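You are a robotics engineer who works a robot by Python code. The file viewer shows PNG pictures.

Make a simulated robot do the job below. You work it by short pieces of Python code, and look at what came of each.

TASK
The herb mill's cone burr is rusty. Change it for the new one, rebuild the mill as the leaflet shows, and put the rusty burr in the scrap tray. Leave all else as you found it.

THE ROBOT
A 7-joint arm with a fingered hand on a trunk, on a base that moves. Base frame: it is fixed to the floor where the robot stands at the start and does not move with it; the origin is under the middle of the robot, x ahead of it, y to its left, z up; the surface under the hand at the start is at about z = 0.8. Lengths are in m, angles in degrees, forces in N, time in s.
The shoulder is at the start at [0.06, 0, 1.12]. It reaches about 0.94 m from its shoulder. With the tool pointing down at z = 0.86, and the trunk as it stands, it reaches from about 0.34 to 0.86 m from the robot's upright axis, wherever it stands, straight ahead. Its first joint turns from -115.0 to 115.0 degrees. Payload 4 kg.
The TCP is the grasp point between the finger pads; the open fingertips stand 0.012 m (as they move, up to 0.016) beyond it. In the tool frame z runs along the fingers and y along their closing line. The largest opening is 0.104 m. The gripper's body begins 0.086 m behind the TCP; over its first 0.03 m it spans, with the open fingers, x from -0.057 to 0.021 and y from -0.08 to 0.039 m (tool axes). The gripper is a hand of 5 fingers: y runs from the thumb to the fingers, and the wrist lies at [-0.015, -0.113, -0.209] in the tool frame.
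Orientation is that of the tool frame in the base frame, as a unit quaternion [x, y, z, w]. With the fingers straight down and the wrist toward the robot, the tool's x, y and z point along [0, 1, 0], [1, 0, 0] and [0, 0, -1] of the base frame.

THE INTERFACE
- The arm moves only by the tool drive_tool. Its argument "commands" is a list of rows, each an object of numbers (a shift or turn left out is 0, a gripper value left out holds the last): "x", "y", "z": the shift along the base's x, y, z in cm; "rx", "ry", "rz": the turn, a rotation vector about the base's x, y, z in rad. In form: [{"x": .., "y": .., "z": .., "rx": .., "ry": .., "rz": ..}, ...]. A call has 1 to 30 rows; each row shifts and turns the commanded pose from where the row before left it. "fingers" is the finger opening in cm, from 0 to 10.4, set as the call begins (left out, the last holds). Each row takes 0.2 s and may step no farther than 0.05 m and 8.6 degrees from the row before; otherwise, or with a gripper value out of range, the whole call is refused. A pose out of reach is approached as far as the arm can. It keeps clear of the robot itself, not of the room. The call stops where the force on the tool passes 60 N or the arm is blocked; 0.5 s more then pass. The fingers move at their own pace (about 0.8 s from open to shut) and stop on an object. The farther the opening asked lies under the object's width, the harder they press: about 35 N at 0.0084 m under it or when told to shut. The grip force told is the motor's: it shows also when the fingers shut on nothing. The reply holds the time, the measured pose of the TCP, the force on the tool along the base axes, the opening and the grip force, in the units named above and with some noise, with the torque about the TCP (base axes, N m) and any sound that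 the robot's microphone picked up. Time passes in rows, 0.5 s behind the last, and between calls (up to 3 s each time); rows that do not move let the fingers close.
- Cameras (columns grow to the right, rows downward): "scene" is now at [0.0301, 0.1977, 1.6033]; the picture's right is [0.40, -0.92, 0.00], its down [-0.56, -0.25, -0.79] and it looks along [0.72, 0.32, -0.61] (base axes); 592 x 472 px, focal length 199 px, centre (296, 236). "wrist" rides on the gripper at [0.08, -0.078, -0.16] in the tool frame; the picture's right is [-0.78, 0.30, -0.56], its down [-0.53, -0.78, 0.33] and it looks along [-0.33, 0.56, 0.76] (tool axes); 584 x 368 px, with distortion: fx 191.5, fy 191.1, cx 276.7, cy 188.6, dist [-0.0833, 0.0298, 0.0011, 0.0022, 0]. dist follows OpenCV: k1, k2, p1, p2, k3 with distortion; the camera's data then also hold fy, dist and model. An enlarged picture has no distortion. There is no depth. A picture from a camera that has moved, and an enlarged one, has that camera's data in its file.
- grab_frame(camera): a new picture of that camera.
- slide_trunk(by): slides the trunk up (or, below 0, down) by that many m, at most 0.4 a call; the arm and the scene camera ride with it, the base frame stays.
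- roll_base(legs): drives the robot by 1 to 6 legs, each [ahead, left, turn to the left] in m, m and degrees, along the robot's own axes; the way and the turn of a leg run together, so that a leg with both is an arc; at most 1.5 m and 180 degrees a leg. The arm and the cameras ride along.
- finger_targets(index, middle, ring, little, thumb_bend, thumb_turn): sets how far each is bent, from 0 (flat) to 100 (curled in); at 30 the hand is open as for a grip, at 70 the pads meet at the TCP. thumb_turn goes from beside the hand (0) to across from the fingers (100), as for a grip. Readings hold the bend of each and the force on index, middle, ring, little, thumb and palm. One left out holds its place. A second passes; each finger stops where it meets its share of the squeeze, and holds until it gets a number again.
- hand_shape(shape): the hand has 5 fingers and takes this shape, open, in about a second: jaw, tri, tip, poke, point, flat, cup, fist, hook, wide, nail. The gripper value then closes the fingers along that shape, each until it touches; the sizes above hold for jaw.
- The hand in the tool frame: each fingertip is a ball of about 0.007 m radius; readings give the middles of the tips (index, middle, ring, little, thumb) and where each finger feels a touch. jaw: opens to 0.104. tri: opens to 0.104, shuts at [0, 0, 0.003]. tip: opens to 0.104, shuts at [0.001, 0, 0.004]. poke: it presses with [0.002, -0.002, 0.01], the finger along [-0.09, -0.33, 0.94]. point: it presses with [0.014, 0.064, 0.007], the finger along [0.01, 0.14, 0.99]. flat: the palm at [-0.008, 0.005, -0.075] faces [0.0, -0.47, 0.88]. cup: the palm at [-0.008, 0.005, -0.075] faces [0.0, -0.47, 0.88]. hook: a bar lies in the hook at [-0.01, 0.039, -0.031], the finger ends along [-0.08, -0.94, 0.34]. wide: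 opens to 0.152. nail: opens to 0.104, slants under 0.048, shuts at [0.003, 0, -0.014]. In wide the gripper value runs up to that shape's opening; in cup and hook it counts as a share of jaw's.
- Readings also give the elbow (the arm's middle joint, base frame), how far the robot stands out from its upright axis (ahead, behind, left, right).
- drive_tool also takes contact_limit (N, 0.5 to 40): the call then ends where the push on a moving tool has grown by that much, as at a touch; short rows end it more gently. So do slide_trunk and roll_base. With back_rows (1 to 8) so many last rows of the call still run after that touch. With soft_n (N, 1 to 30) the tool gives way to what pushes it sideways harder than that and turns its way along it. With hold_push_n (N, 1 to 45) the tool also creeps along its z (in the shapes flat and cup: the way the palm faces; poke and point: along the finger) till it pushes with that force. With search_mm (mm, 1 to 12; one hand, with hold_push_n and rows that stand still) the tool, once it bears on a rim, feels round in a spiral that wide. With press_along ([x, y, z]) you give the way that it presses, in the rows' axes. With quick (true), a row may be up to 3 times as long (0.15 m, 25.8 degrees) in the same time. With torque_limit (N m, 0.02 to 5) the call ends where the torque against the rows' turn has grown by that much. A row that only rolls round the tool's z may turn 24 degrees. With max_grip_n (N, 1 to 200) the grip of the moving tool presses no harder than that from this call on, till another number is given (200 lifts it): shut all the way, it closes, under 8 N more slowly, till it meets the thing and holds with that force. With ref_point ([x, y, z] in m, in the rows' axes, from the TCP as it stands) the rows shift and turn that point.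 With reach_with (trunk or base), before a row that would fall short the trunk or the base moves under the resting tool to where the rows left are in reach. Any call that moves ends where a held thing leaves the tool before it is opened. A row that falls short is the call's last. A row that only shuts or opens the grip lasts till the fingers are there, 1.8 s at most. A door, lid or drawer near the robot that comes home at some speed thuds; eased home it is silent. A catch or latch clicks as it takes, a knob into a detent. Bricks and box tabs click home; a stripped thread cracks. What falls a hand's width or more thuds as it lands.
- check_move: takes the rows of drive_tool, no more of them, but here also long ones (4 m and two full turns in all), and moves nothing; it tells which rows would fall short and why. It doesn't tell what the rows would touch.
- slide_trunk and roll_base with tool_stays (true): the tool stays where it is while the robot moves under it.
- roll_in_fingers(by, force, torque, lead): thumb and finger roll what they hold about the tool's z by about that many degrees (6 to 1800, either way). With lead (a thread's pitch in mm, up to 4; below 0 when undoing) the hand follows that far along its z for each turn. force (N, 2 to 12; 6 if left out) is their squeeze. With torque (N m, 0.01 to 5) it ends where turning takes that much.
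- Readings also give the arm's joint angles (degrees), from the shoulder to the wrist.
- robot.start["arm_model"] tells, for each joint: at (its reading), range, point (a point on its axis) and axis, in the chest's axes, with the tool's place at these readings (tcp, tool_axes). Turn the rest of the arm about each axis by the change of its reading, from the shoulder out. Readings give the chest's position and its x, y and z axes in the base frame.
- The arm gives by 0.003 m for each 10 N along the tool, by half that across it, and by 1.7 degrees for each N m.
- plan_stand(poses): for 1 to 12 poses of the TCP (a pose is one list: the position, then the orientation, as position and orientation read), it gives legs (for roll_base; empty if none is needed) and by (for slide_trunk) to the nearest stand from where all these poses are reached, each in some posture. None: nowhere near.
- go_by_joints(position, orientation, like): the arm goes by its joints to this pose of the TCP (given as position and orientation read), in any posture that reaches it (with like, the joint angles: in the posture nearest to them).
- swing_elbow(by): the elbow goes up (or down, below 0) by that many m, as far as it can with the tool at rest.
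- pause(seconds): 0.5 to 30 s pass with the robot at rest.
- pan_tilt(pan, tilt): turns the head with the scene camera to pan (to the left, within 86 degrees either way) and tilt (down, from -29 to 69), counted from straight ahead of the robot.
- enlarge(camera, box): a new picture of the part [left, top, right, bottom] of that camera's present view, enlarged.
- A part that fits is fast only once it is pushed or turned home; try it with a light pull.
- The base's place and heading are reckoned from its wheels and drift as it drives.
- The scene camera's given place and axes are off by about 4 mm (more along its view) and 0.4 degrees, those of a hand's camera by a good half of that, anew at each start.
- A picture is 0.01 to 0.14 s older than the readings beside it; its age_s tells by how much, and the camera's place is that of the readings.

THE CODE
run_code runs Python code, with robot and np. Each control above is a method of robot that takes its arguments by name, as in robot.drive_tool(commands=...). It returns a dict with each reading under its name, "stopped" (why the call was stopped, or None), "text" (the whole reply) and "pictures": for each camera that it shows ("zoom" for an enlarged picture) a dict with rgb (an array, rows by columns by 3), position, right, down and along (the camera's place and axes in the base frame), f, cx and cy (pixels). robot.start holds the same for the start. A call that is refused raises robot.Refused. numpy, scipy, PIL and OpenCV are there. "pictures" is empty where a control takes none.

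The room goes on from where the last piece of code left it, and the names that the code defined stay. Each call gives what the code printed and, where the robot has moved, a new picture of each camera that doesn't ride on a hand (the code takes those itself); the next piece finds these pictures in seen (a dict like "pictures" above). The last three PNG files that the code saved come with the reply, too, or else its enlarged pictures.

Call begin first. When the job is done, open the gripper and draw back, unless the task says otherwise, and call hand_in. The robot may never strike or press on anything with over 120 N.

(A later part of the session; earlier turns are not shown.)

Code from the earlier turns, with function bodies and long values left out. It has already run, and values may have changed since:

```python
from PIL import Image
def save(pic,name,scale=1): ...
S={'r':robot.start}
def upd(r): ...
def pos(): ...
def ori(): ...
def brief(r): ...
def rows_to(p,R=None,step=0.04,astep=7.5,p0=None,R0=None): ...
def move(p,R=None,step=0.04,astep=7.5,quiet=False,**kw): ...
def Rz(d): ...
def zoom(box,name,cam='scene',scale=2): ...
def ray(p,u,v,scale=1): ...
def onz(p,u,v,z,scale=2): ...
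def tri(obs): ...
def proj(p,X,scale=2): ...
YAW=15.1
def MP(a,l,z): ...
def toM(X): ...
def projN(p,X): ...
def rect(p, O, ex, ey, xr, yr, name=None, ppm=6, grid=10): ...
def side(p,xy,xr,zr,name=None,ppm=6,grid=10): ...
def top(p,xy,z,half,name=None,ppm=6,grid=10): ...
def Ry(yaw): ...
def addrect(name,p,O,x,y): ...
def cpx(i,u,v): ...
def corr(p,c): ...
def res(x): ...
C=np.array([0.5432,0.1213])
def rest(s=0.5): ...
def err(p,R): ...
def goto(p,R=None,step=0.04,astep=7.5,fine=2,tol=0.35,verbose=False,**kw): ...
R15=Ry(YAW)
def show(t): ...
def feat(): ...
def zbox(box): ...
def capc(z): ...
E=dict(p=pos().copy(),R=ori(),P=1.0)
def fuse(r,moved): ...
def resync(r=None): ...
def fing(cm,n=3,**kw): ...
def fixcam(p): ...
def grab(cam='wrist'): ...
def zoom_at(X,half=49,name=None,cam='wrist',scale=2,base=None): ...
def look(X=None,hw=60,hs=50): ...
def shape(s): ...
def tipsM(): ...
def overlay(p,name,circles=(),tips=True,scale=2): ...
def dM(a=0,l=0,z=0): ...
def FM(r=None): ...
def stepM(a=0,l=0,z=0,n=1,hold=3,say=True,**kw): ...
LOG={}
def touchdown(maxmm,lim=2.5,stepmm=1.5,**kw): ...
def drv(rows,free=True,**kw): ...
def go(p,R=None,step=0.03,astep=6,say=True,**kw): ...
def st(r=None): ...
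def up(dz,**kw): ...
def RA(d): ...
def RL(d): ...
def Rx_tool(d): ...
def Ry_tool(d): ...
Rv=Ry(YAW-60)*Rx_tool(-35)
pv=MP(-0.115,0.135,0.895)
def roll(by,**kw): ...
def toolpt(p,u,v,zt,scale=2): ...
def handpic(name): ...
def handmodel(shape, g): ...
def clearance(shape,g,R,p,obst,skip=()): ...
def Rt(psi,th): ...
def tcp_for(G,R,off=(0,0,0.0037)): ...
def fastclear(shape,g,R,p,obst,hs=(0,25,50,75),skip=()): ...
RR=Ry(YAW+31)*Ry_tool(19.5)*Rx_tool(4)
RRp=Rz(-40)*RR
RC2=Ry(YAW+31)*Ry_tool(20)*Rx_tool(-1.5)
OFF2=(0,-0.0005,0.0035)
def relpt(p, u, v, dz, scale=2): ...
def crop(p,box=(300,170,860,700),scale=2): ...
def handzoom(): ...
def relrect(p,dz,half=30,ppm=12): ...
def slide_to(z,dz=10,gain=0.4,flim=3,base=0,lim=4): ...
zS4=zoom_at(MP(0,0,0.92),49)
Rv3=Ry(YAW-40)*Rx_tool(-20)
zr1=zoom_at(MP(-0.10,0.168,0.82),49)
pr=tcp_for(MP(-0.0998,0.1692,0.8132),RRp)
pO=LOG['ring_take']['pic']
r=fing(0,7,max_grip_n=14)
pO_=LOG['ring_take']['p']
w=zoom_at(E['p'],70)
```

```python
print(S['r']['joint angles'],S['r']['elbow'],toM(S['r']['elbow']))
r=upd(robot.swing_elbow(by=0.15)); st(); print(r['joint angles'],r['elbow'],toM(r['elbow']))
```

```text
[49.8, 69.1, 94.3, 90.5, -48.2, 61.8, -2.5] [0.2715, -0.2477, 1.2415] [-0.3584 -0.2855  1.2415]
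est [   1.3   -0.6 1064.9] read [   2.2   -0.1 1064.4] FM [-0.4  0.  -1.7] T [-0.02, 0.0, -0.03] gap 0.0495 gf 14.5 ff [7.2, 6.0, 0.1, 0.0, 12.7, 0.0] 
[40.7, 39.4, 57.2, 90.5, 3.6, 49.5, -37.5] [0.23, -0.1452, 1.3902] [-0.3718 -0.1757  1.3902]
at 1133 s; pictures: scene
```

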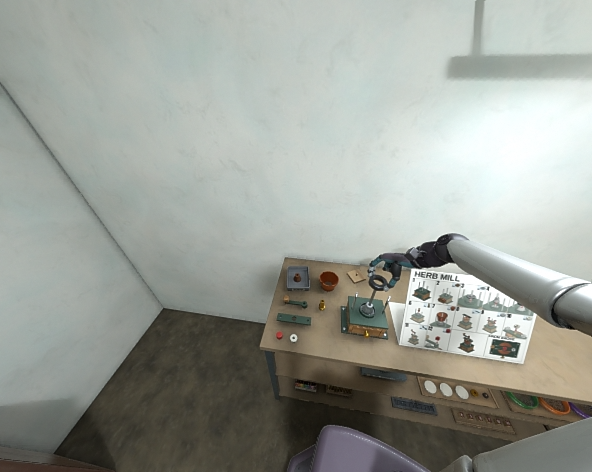

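```python
go(MP(0.0013,-0.0007,1.00),RR,step=0.005,contact_limit=3,say=False)
go(MP(0.0013,-0.0007,0.96),RR,step=0.005,contact_limit=3,say=False)
go(MP(0.0013,-0.0007,0.94),RR,step=0.004,contact_limit=3,say=False)
r=go(MP(0.0013,-0.0007,0.922),RR,step=0.003,contact_limit=2.5); rest(); st(); print(S['r']['elbow'])
w=zoom_at(MP(0,0,0.915),70)
Image.fromarray(np.hstack([top(x,C,0.898,42,ppm=8,grid=5) for x in (pO,w)])).save('a.png')
Image.fromarray(np.hstack([top(x,C,zz,42,ppm=8,grid=5) for x,zz in ((pO,0.9195),(w,w['tcp'][2]+0.0042))])).save('c.png')
s=zoom_at(MP(0,0,0.92),45,'b.png',cam='scene'); print(toM(w['tcp'])*1000)
```

```text
est [  1.2  -0.5 921.9] read [  0.5   0.4 921.1] FM [ 1.3 -0.8 -1.7] T [-0.01, -0.02, 0.0] gap 0.0496 gf 14.0 ff [7.6, 6.3, 0.0, 0.1, 13.4, 0.1] 
est [  1.2  -0.5 921.9] read [  0.6   0.4 921.1] FM [ 0.4 -0.4 -1.2] T [-0.04, -0.02, -0.02] gap 0.0496 gf 14.0 ff [7.6, 6.3, 0.0, 0.1, 13.6, 0.1] 
[0.2886, -0.1659, 1.3283]
[  1.0636  -0.0207 921.4401]
at 1142 s; pictures: scene, a.png, c.png, b.png
```

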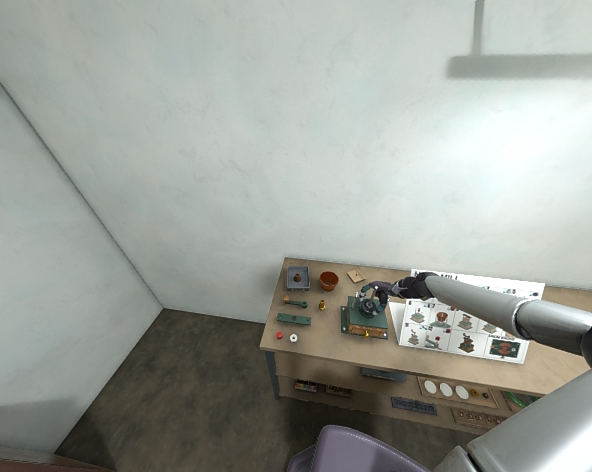

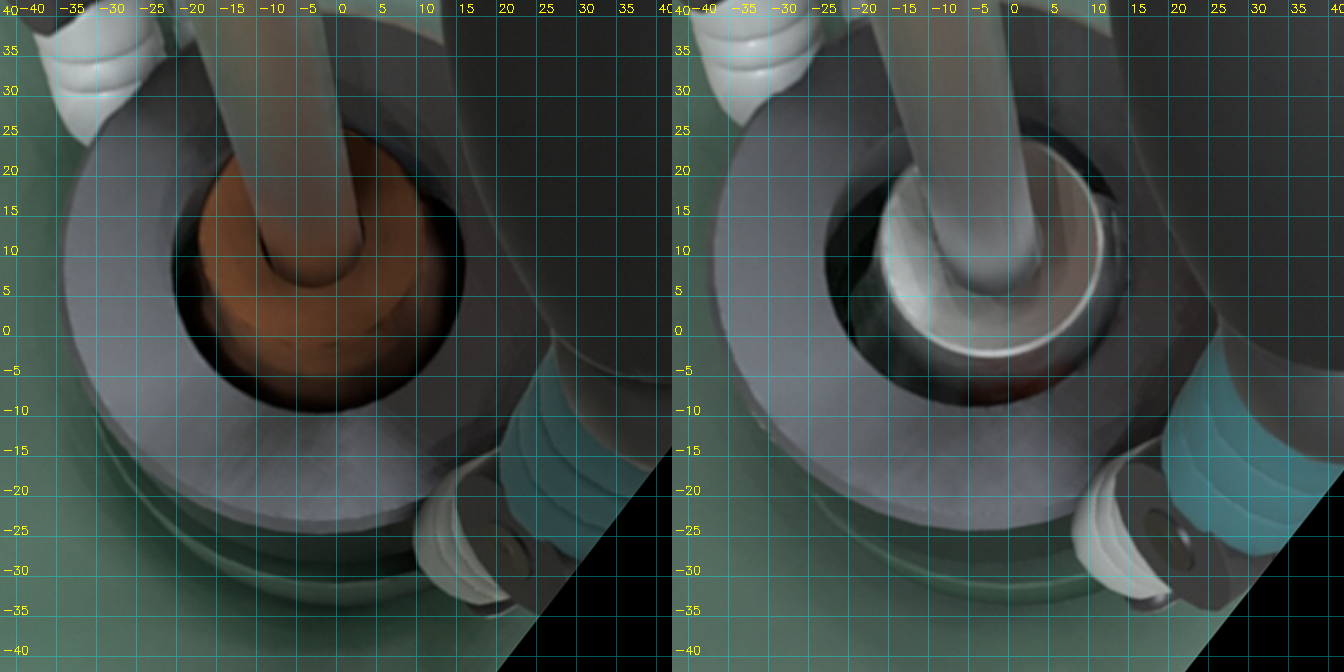

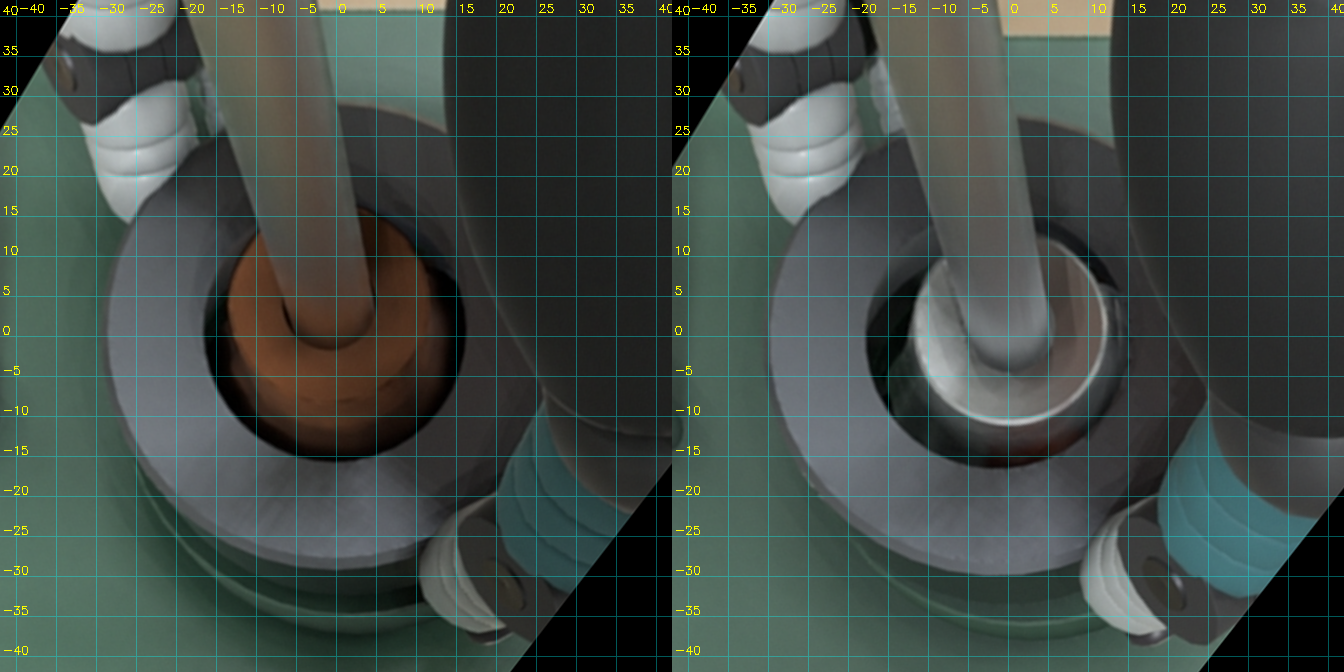

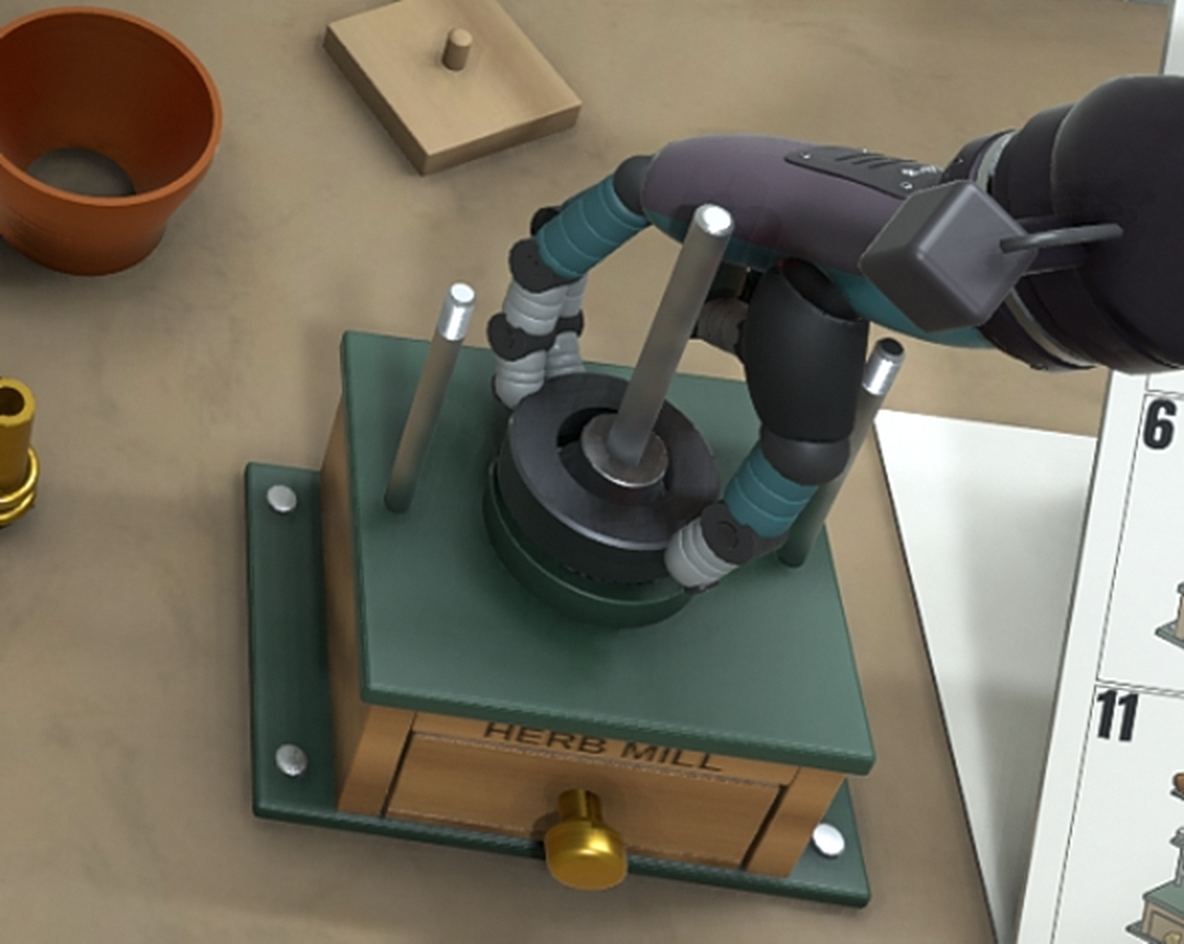

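```python
stepM(l=-1.7,a=0.1,n=2)
stepM(z=-2.5,n=2,contact_limit=2.5)
w=zoom_at(MP(0,0,0.915),70)
Image.fromarray(np.hstack([top(x,C,zz,36,ppm=9,grid=5) for x,zz in ((pO,0.9195),(w,w['tcp'][2]+0.0042))])).save('a.png'); print(toM(w['tcp'])*1000)
```

```text
est [  1.3  -2.2 921.9] read [  0.7  -1.3 921.3] FM [-0.1 -0.3 -1.5] T [-0.04, 0.01, 0.01] gap 0.0496 ff [7.5, 6.2, 0.0, 0.1, 13.2, 0.0]  []
est [  1.3  -2.2 919.4] read [  0.8  -1.8 920.6] FM [-0.   0.1 -2. ] T [-0.01, -0.02, 0.0] gap 0.0496 ff [7.5, 6.3, 0.0, 0.0, 13.2, 0.1]  []
[  1.3256  -2.3075 919.89  ]
at 1144 s; pictures: scene, a.png
```

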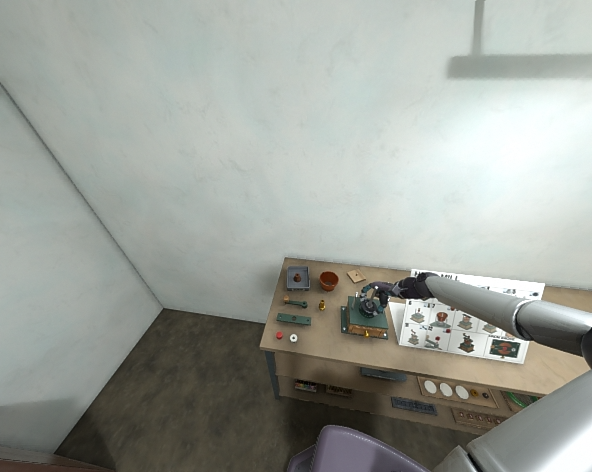

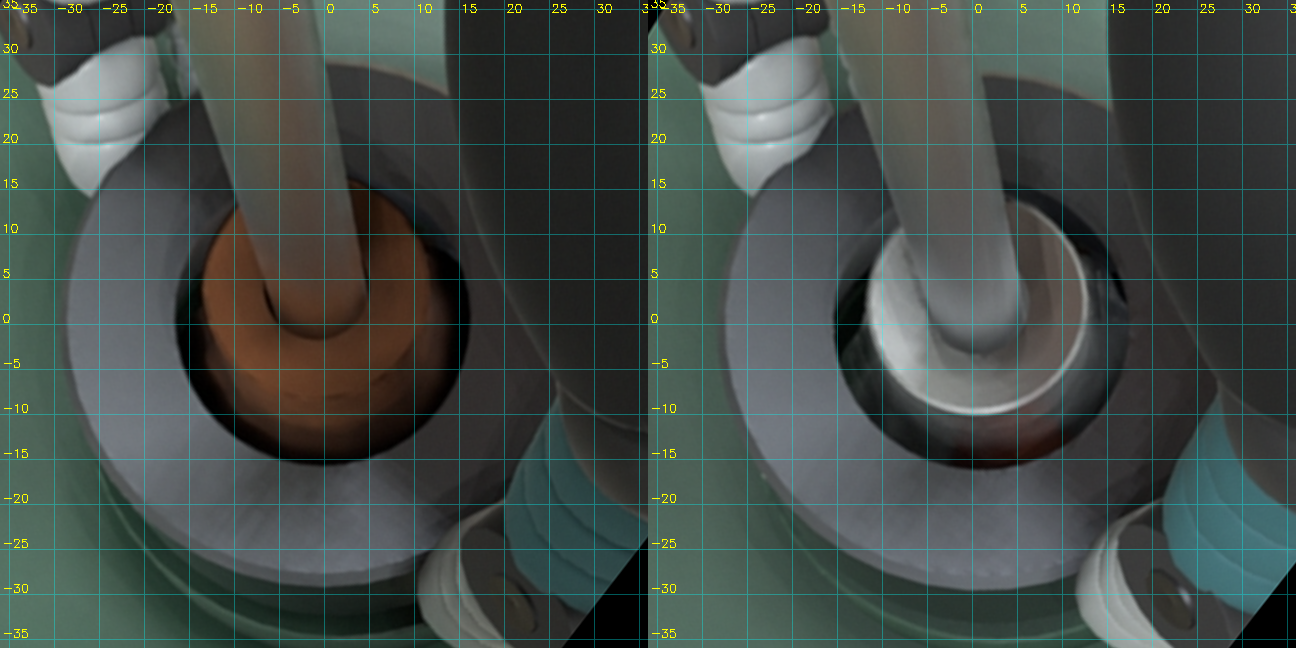

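```python
import inspect
print(toM(E['p']))
print(LOG.keys())
```

```text
[ 0.0013 -0.0022  0.9194]
dict_keys(['cap_take', 'cap_park', 'crank_take', 'crank_park', 'spacer_take', 'spacer_park', 'side0', 'nutR_take', 'nutR_park', 'nutL_take', 'nutL_park', 'bridge_take', 'bridge_park', 'hopper_take', 'hopper_park', 'sleeve_take', 'sleeve_park', 'ring_take', 'ring_park', 'ring_pic', 'side_cone_old', 'cone_take', 'cone_top', 'cone_free'])
at 1144 s; pictures: none, as the robot has not moved
```

```python
rest(); st()
touchdown(9,lim=2.5,stepmm=1.0)
rest(); st()
p=zoom_at(MP(0,0,0.918),half=70,name='a.png')
```

```text
est [  1.3  -2.2 919.4] read [  0.8  -1.7 920.7] FM [ 0.1  0.3 -1.6] T [0.03, -0.02, 0.01] gap 0.0496 gf 14.4 ff [7.5, 6.1, 0.0, 0.0, 13.2, 0.1] 
est [  1.3  -2.2 916.3] read [  1.8  -1.6 916.3] FM [ 2.8  0.1 -2. ] T [0.02, -0.01, -0.06] gap 0.0495 gf 14.0 ff [7.6, 7.2, 0.0, 0.1, 12.7, 0.0] ['stopped in row 6: the force on the tool changed by as much as was asked; the commanded pose now lies on the ro']
est [  1.3  -2.2 916.3] read [  1.9  -1.9 916.1] FM [ 1.5 -0.  -1.1] T [0.05, -0.06, 0.02] gap 0.0495 gf 14.0 ff [7.7, 8.1, 0.0, 0.1, 12.6, 0.1]
at 1147 s; pictures: scene, a.png
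```

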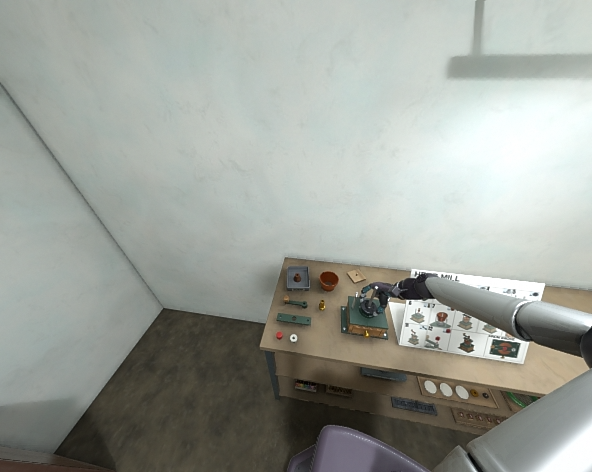

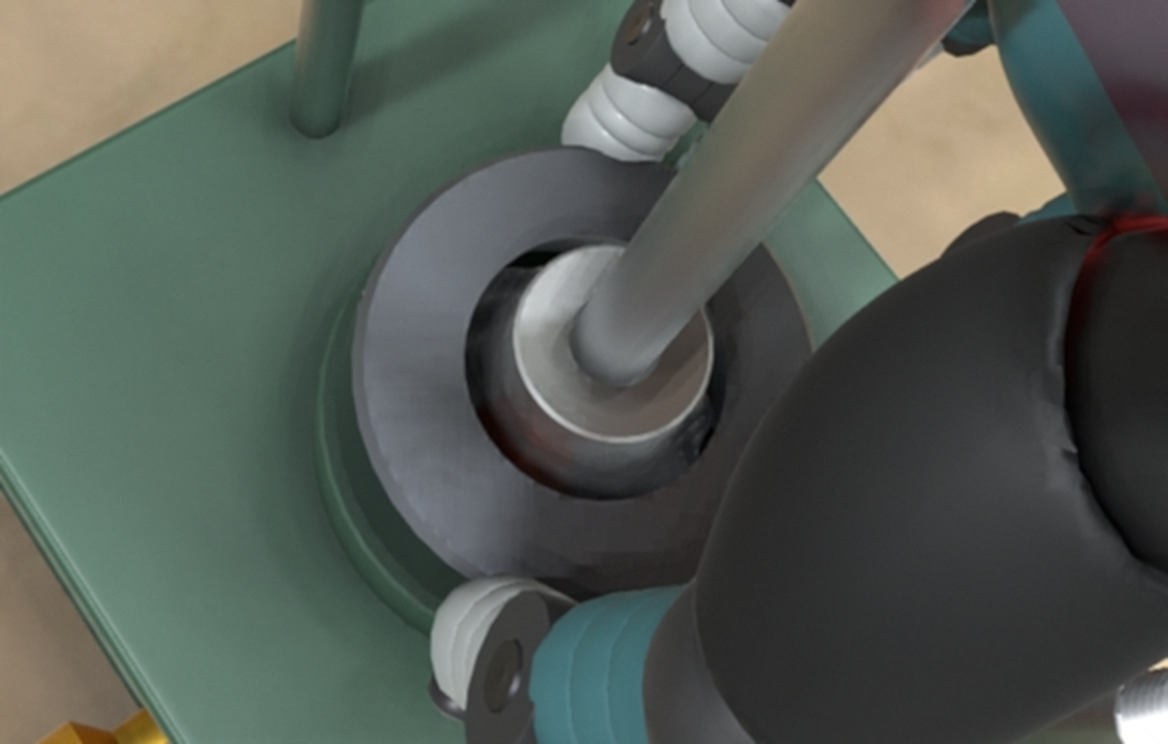

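```python
stepM(a=0.6,hold=4)
for i in range(4):
    f=FM(); c=np.clip(np.where(abs(f[:2])>0.6,f[:2]*0.3,0),-0.5,0.5)
    r=stepM(a=c[0],l=c[1],z=-0.8,hold=4)
    if FM()[2]>2.0: break
```

```text
est [  1.9  -2.2 916.3] read [  1.2  -2.1 916.1] FM [ 0.5  0.6 -0.4] T [0.02, -0.01, -0.01] gap 0.0495 ff [8.1, 6.7, 0.0, 0.0, 13.3, 0.1]  []
est [  1.9  -2.2 915.5] read [  1.1  -1.8 916.1] FM [ 0.9 -0.3  0.1] T [0.07, -0.09, -0.03] gap 0.0495 ff [7.9, 7.4, 0.1, 0.0, 13.3, 0.0]  []
est [  2.1  -2.2 914.7] read [  2.8  -1.7 914.8] FM [-0.1  0.4  1.9] T [0.09, -0.09, -0.03] gap 0.0495 ff [6.9, 8.3, 0.0, 0.0, 13.1, 0.0]  []
est [  2.1  -2.2 913.9] read [  2.8  -1.7 914.7] FM [0.3 0.  3.1] T [0.08, -0.13, -0.02] gap 0.0497 ff [6.8, 8.2, 0.0, 0.0, 13.1, 0.0]  []
at 1151 s; pictures: scene
```

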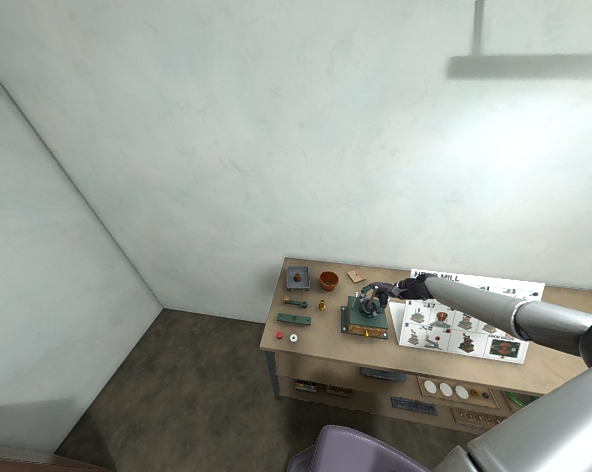

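```python
stepM(z=0.8,hold=4)
p=zoom_at(MP(0,0,0.918),half=70)
overlay(p,'a.png',[(MP(0,0,0.918),0.0295),(MP(0,0,0.929),0.0105)],tips=False)
print(type(LOG['ring_take']), LOG['ring_take'].keys() if isinstance(LOG['ring_take'],dict) else '')
q=LOG['ring_take']['pic']
print(toM(q['tcp']))
overlay(q,'b.png',[(MP(0,0,0.918),0.0295),(MP(0,0,0.929),0.0105)],tips=False)
s=zoom_at(MP(0,0,0.91),half=25,name='c.png',cam='scene')
```

```text
est [  2.1  -2.2 914.7] read [  2.6  -1.8 915. ] FM [0.8 0.9 1.3] T [0.04, -0.08, -0.03] gap 0.0495 ff [7.3, 7.4, 0.0, 0.1, 12.6, 0.0]  []
<class 'dict'> dict_keys(['p', 'pic'])
[ 0.0014 -0.0007  0.9147]
at 1153 s; pictures: scene, a.png, b.png, c.png
```

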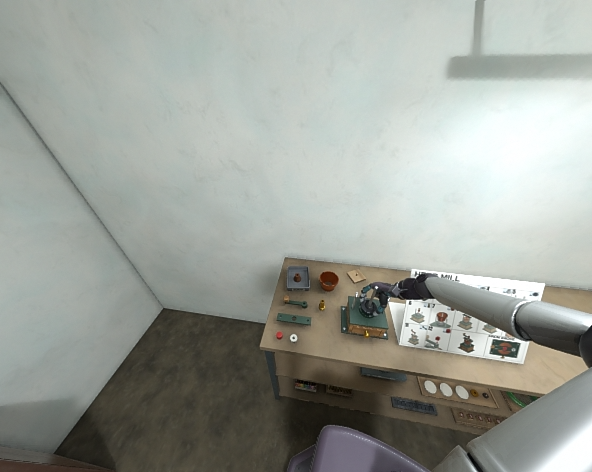

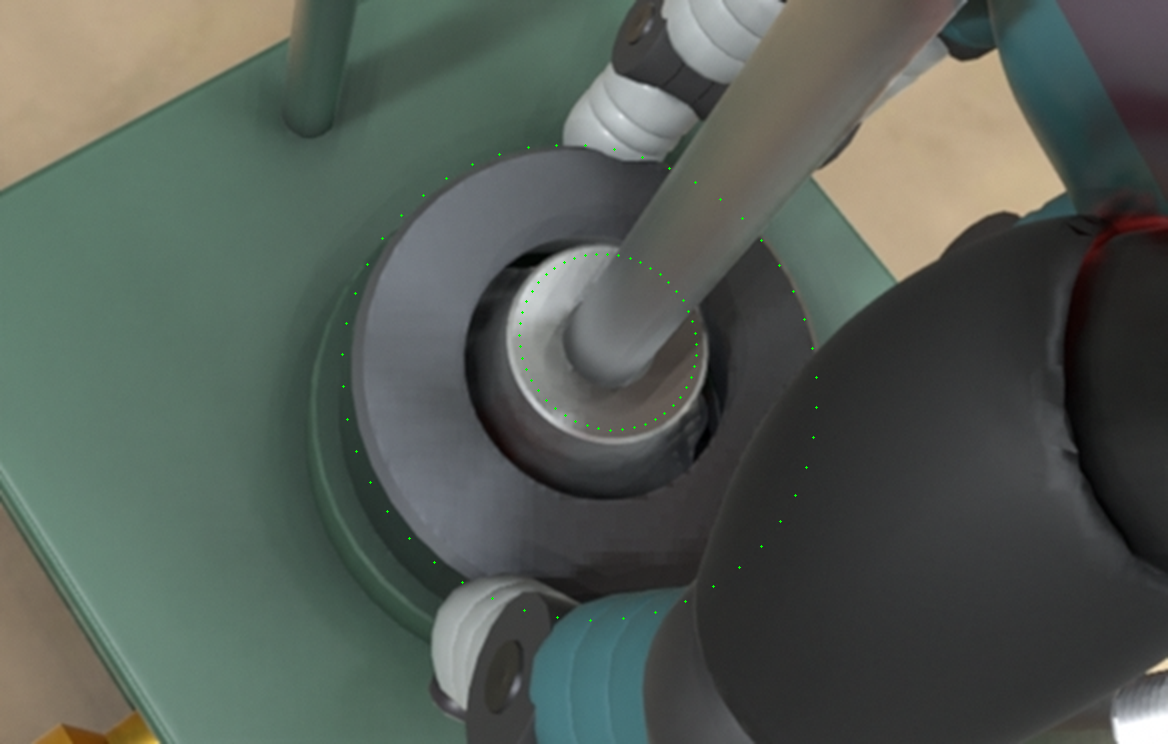

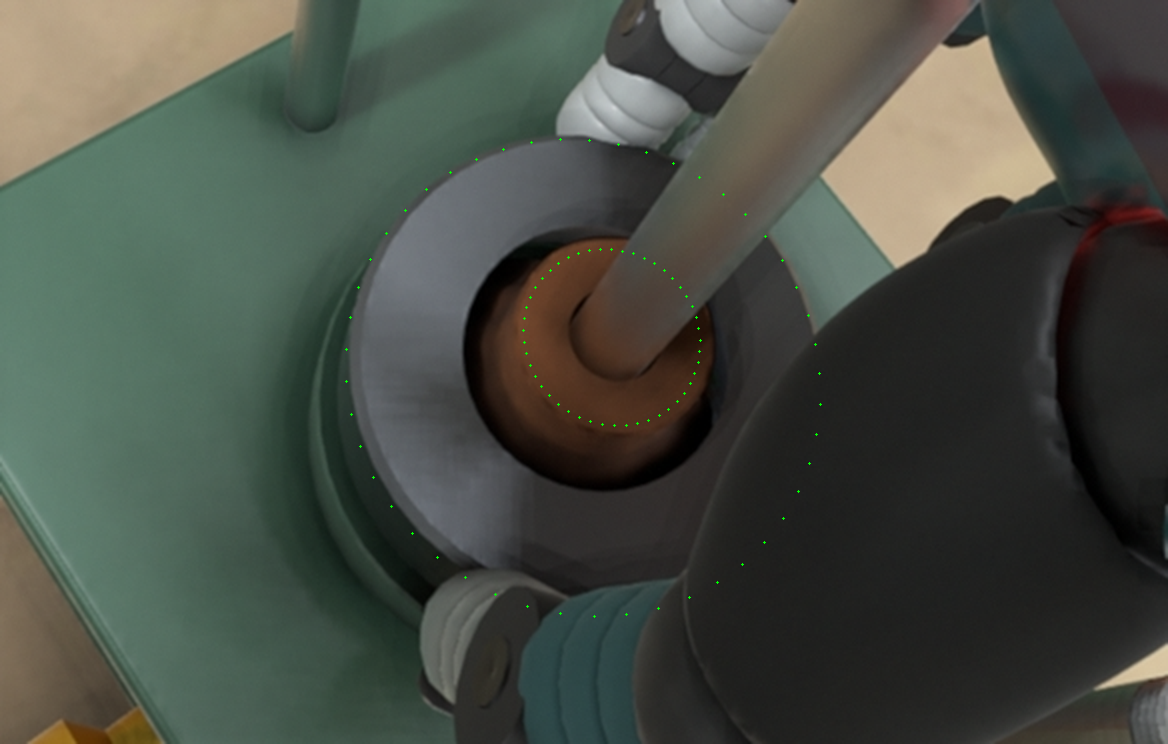

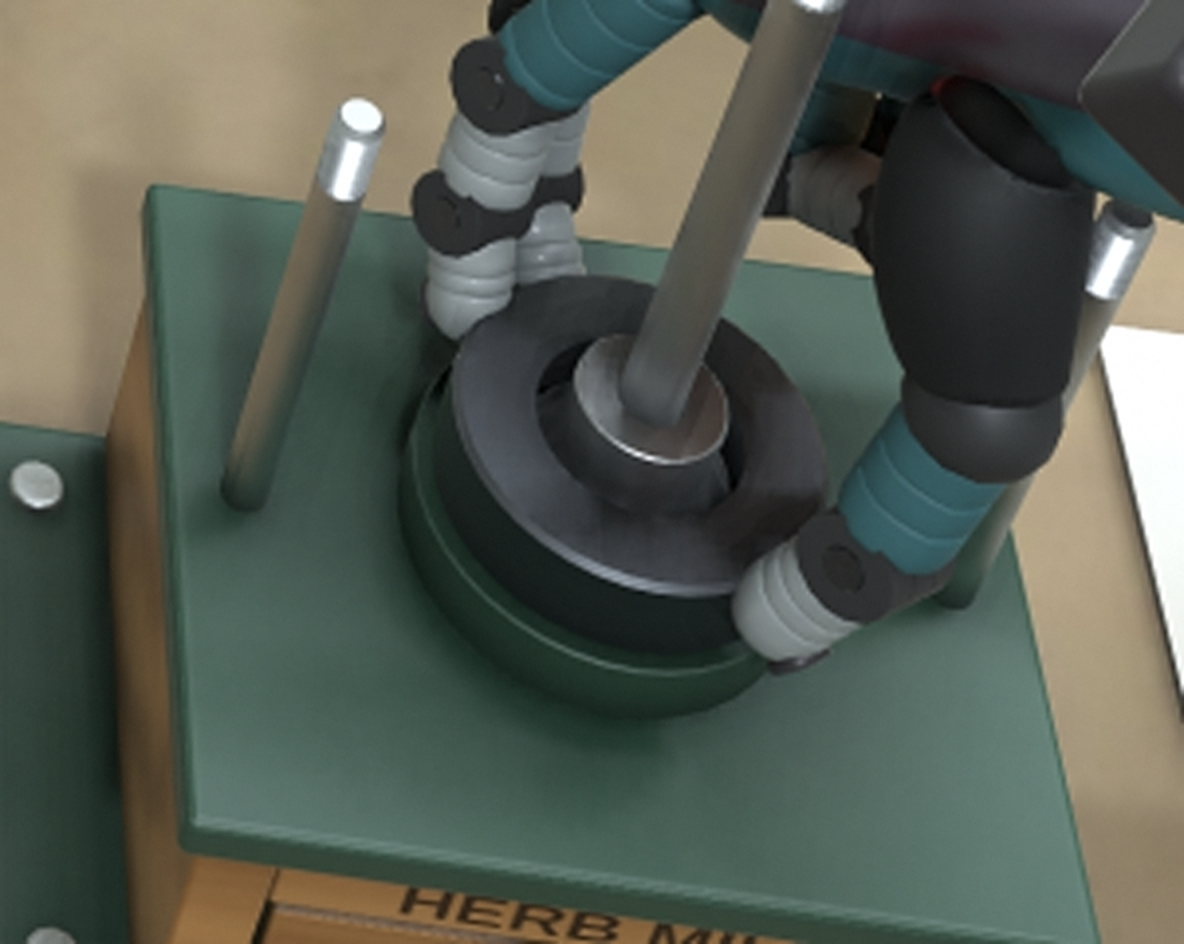

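```python
stepM(z=0.5,hold=2)
fing(7.6,n=5); st()
p=zoom_at(MP(0,0,0.918),half=70)
overlay(p,'a.png',[(MP(0,0,0.918),0.0295),(MP(0,0,0.929),0.0105)],tips=False)
r=go(E['p']+[0,0,0.03],step=0.005,contact_limit=3)
if not r['stopped']:
    r=go(np.r_[E['p'][:2],1.085],step=0.01,contact_limit=3)
print(S['r']['elbow'])
s=zoom_at(MP(0,0,0.91),half=25,name='c.png',cam='scene')
```

```text
est [  2.1  -2.2 915.2] read [  2.5  -1.8 915. ] FM [1.3 0.6 0.6] T [0.03, -0.09, -0.02] gap 0.0495 ff [7.1, 7.5, 0.0, 0.0, 12.7, 0.1]  []
est [  2.1  -2.2 915.2] read [  2.   -2.3 914.7] FM [ 0.2 -0.   0.1] T [0.01, 0.01, 0.01] gap 0.0757 gf 0.1 ff [0.0, 0.0, 0.0, 0.0, 0.0, 0.1] 
est [  2.4  -2.7 944.9] read [  2.8  -3.2 944.6] FM [ 0.5  0.4 -0.4] T [-0.01, -0.01, -0.03] gap 0.0757 gf 0.1 ff [0.0, 0.1, 0.0, 0.0, 0.1, 0.1] 
est [   2.7   -2.2 1084.8] read [   3.3   -1.3 1084.3] FM [-0.1  0.7  0.9] T [0.0, 0.0, 0.0] gap 0.0757 gf 0.0 ff [0.1, 0.1, 0.0, 0.1, 0.0, 0.0] 
[0.2212, -0.1389, 1.3974]
at 1163 s; pictures: scene, a.png, c.png
```

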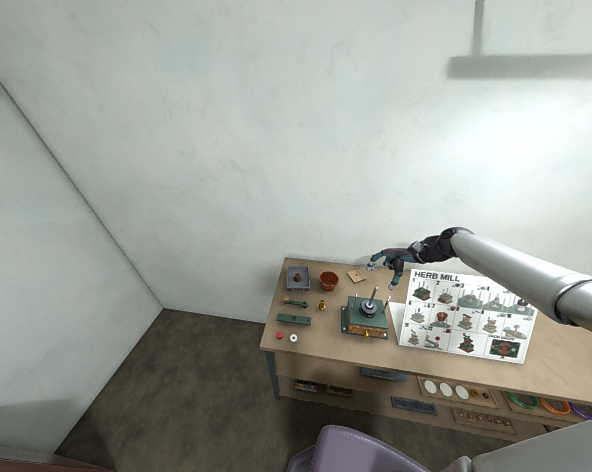

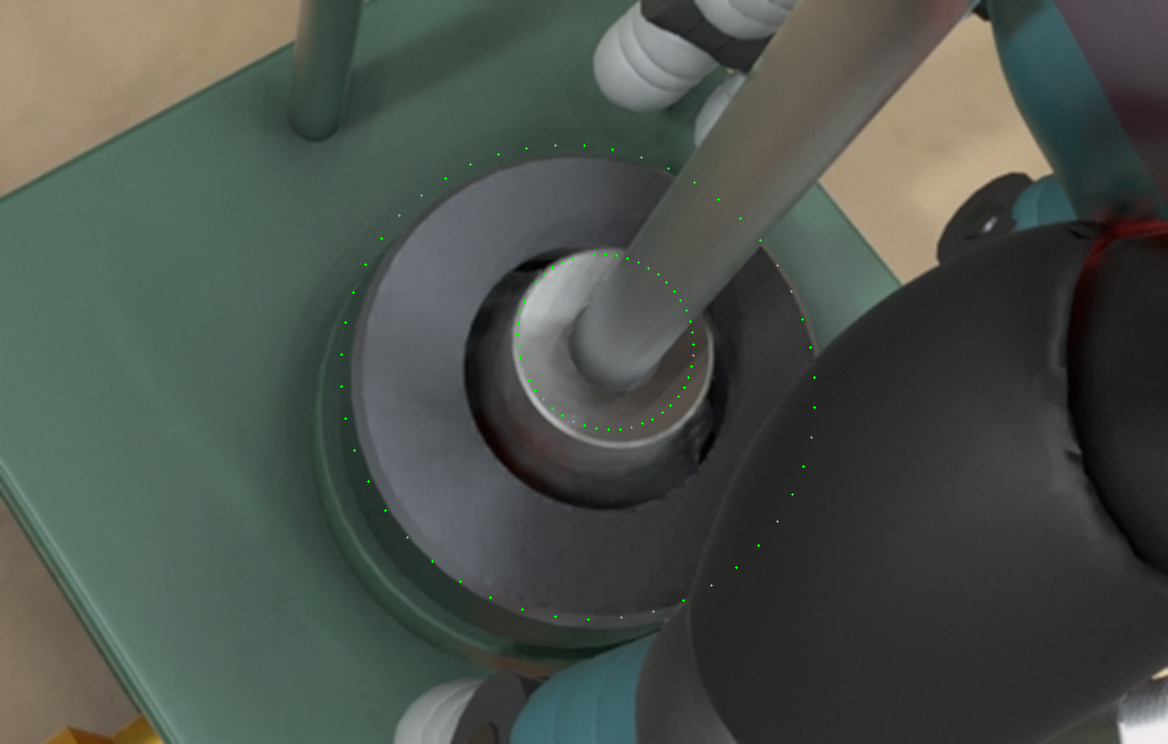

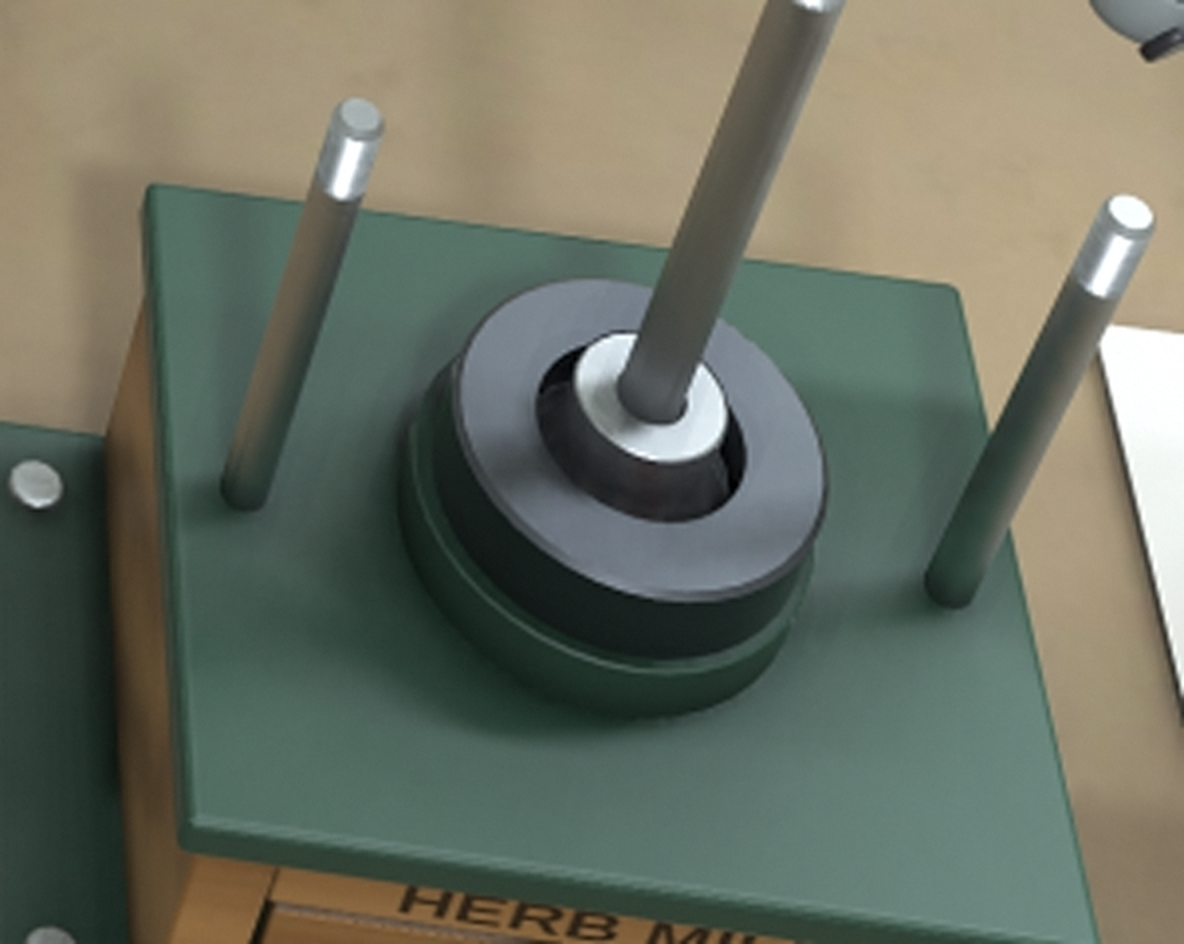

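```python
s=zoom_at(MP(0.02,-0.29,0.93),half=80,name='leaf.png',cam='scene')
fing(4.0)
go(MP(-0.115,0.135,1.09),Rv); go(pv); rest()
print(S['r']['elbow'])
p=zoom_at(MP(0,0,0.92),half=70,name='a.png')
side(p,C,(-0.07,0.07),(0.87,0.95),'b.png',ppm=8,grid=10)
LOG['side_ring']=p
```

```text
est [-115.5  135.5 1090.4] read [-116.5  136.6 1091.3] FM [-0.3  0.1  0.3] T [0.03, -0.02, 0.04] gap 0.0382 gf 0.0 ff [0.0, 0.0, 0.1, 0.0, 0.0, 0.0] 
est [-115.3  134.8  894.3] read [-115.9  134.3  892.7] FM [ 0.1  0.4 -0.6] T [-0.01, 0.01, -0.02] gap 0.0382 gf 0.1 ff [0.0, 0.0, 0.0, 0.1, 0.0, 0.1] 
[0.2658, 0.2025, 1.3142]
at 1172 s; pictures: scene, leaf.png, a.png
```

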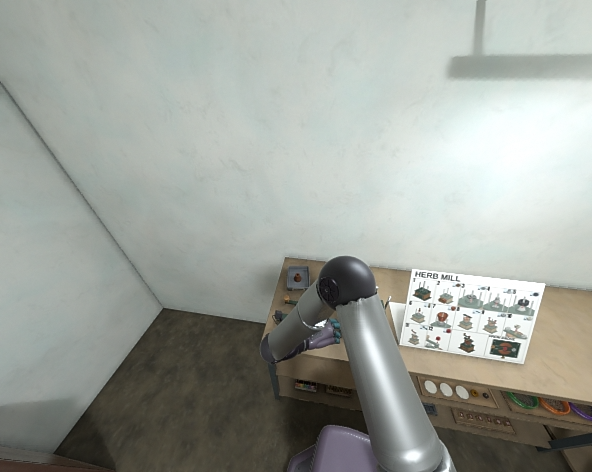

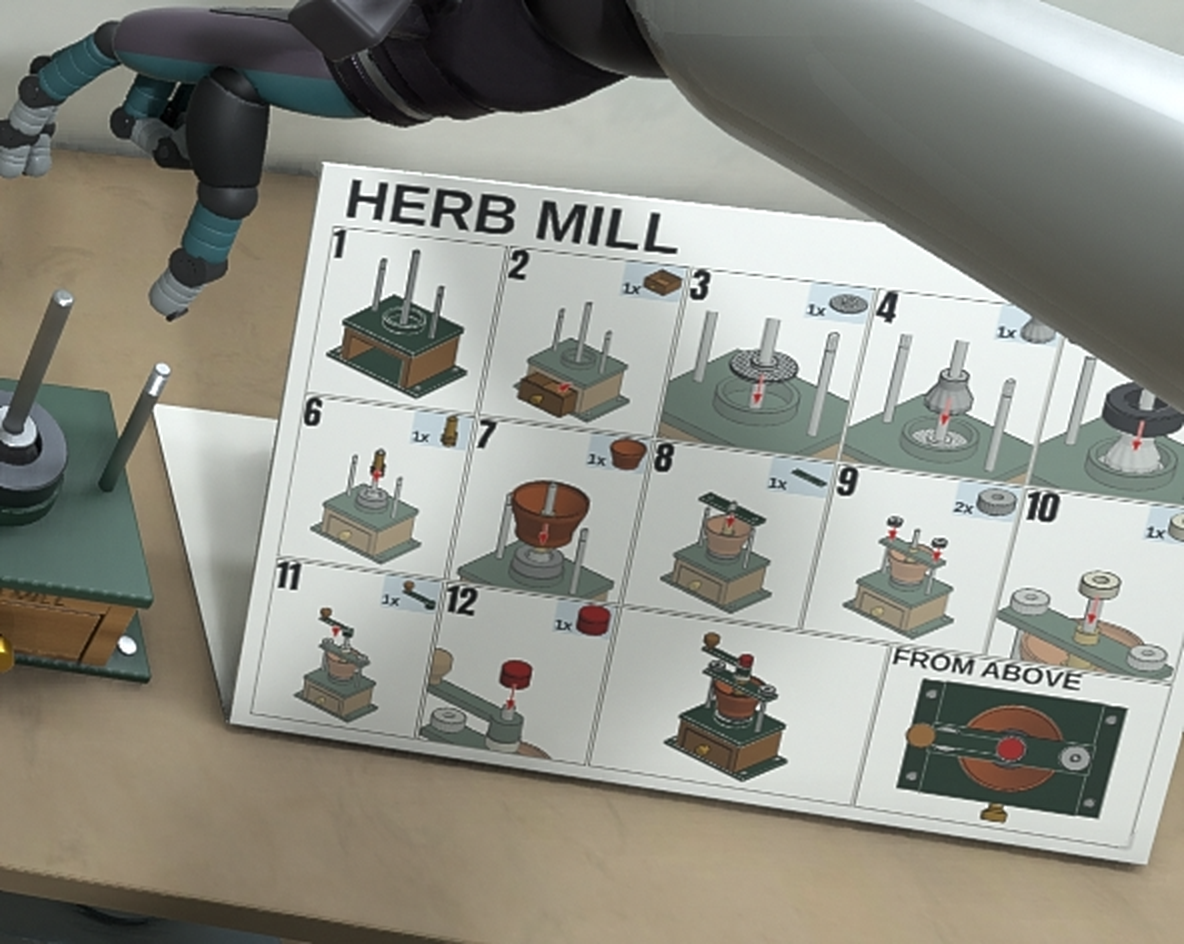

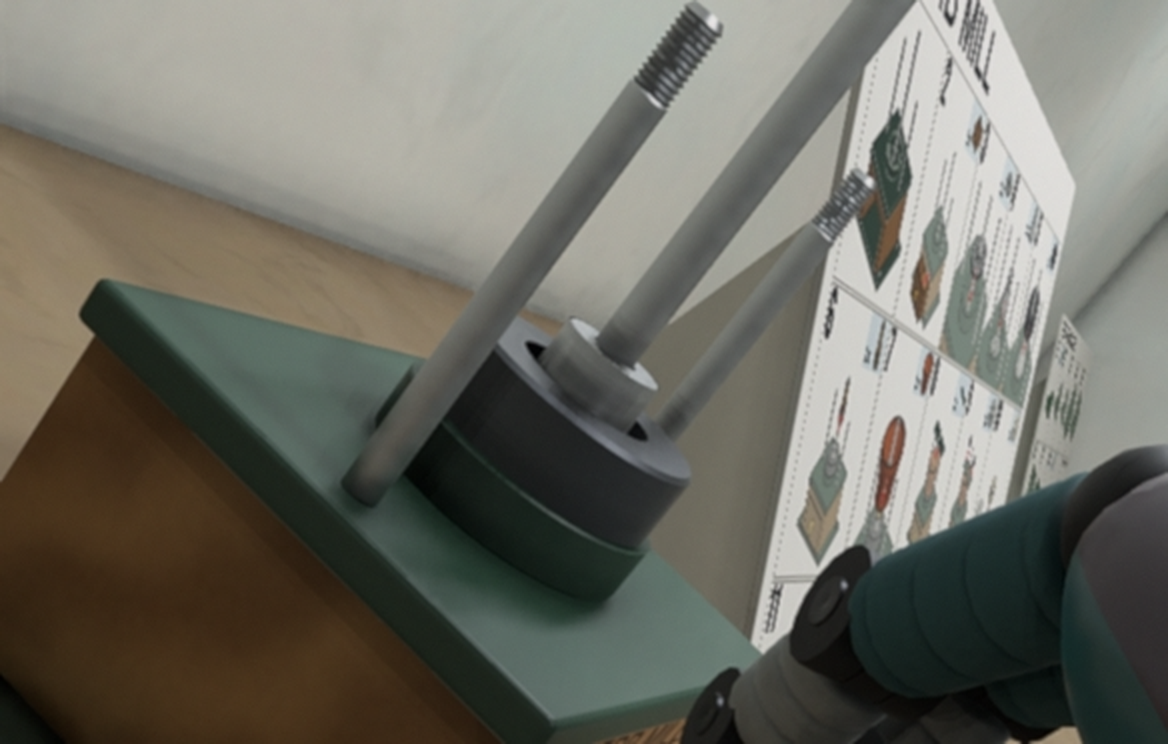

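```python
im=side(p,C,(-0.07,0.07),(0.87,0.95),'s1.png',ppm=8,grid=10)
q=LOG['side0']
im=side(q,C,(-0.08,0.08),(0.87,1.05),'s0.png',ppm=6,grid=10)
```

```text
at 1172 s; pictures: none, as the robot has not moved
```

```python
im=side(p,C,(-70,70),(870,950),'s1.png',ppm=8,grid=10)
im=side(LOG['side0'],C,(-80,80),(870,1050),'s0.png',ppm=6,grid=10)
```

```text
at 1172 s; pictures: s1.png, s0.png
```

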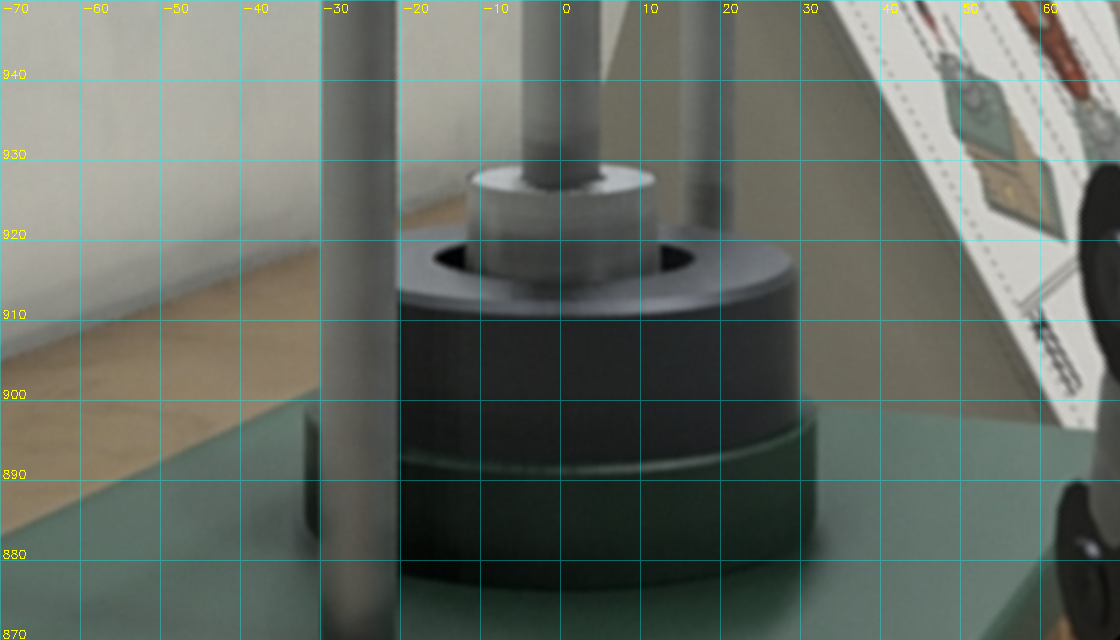

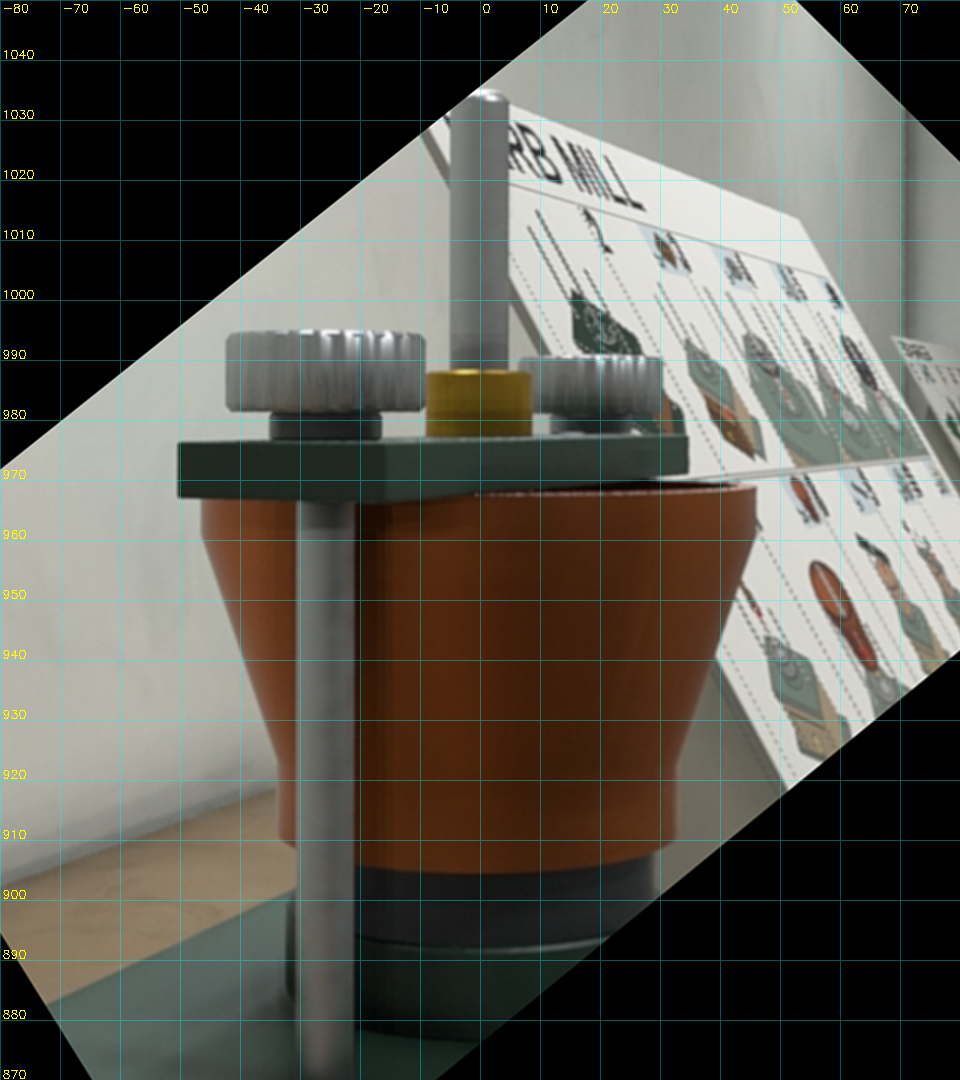

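```python
go(MP(-0.115,0.135,1.09))
go(MP(0.035,0.172,1.09),R15)
shape('tip'); fing(3.6)
go(MP(0.035,0.172,0.90)); rest(); st()
print(S['r']['elbow'], tipsM())
p=zoom_at(MP(0.035,0.172,0.85),half=70,name='a.png')
top(p,MP(0.035,0.172,0)[:2],0.861,30,'t.png',ppm=12,grid=5)
```

```text
est [-115.3  134.7 1090.1] read [-116.   134.  1090.4] FM [ 0.1 -0.1  0.3] T [-0.04, 0.01, 0.04] gap 0.0382 gf 0.0 ff [0.0, 0.0, 0.0, 0.0, 0.0, 0.1] 
est [  35.3  172.2 1089.9] read [  36.1  172.8 1089.6] FM [0.3 0.5 0.1] T [0.01, 0.01, 0.01] gap 0.0382 gf 0.0 ff [0.0, 0.1, 0.1, 0.0, 0.1, 0.1] 
est [ 35.5 172.4 900.6] read [ 36.9 173.6 902.3] FM [ 0.3  0.2 -0.6] T [0.0, -0.01, -0.02] gap 0.0373 gf 0.2 ff [0.1, 0.0, 0.0, 0.1, 0.1, 0.0] 
est [ 35.5 172.4 900.6] read [ 37.  173.6 902.4] FM [-0.1  0.2 -0.4] T [0.01, -0.03, -0.01] gap 0.0373 gf 0.0 ff [0.0, 0.1, 0.0, 0.1, 0.0, 0.0] 
[0.2761, 0.0725, 1.3832] [[60.2, 172.2, 896.5], [31.9, 163.4, 947.1], [28.5, 147.9, 955.4], [27.9, 136.5, 962.9], [9.0, 173.0, 897.5]]
at 1182 s; pictures: scene, a.png, t.png
```

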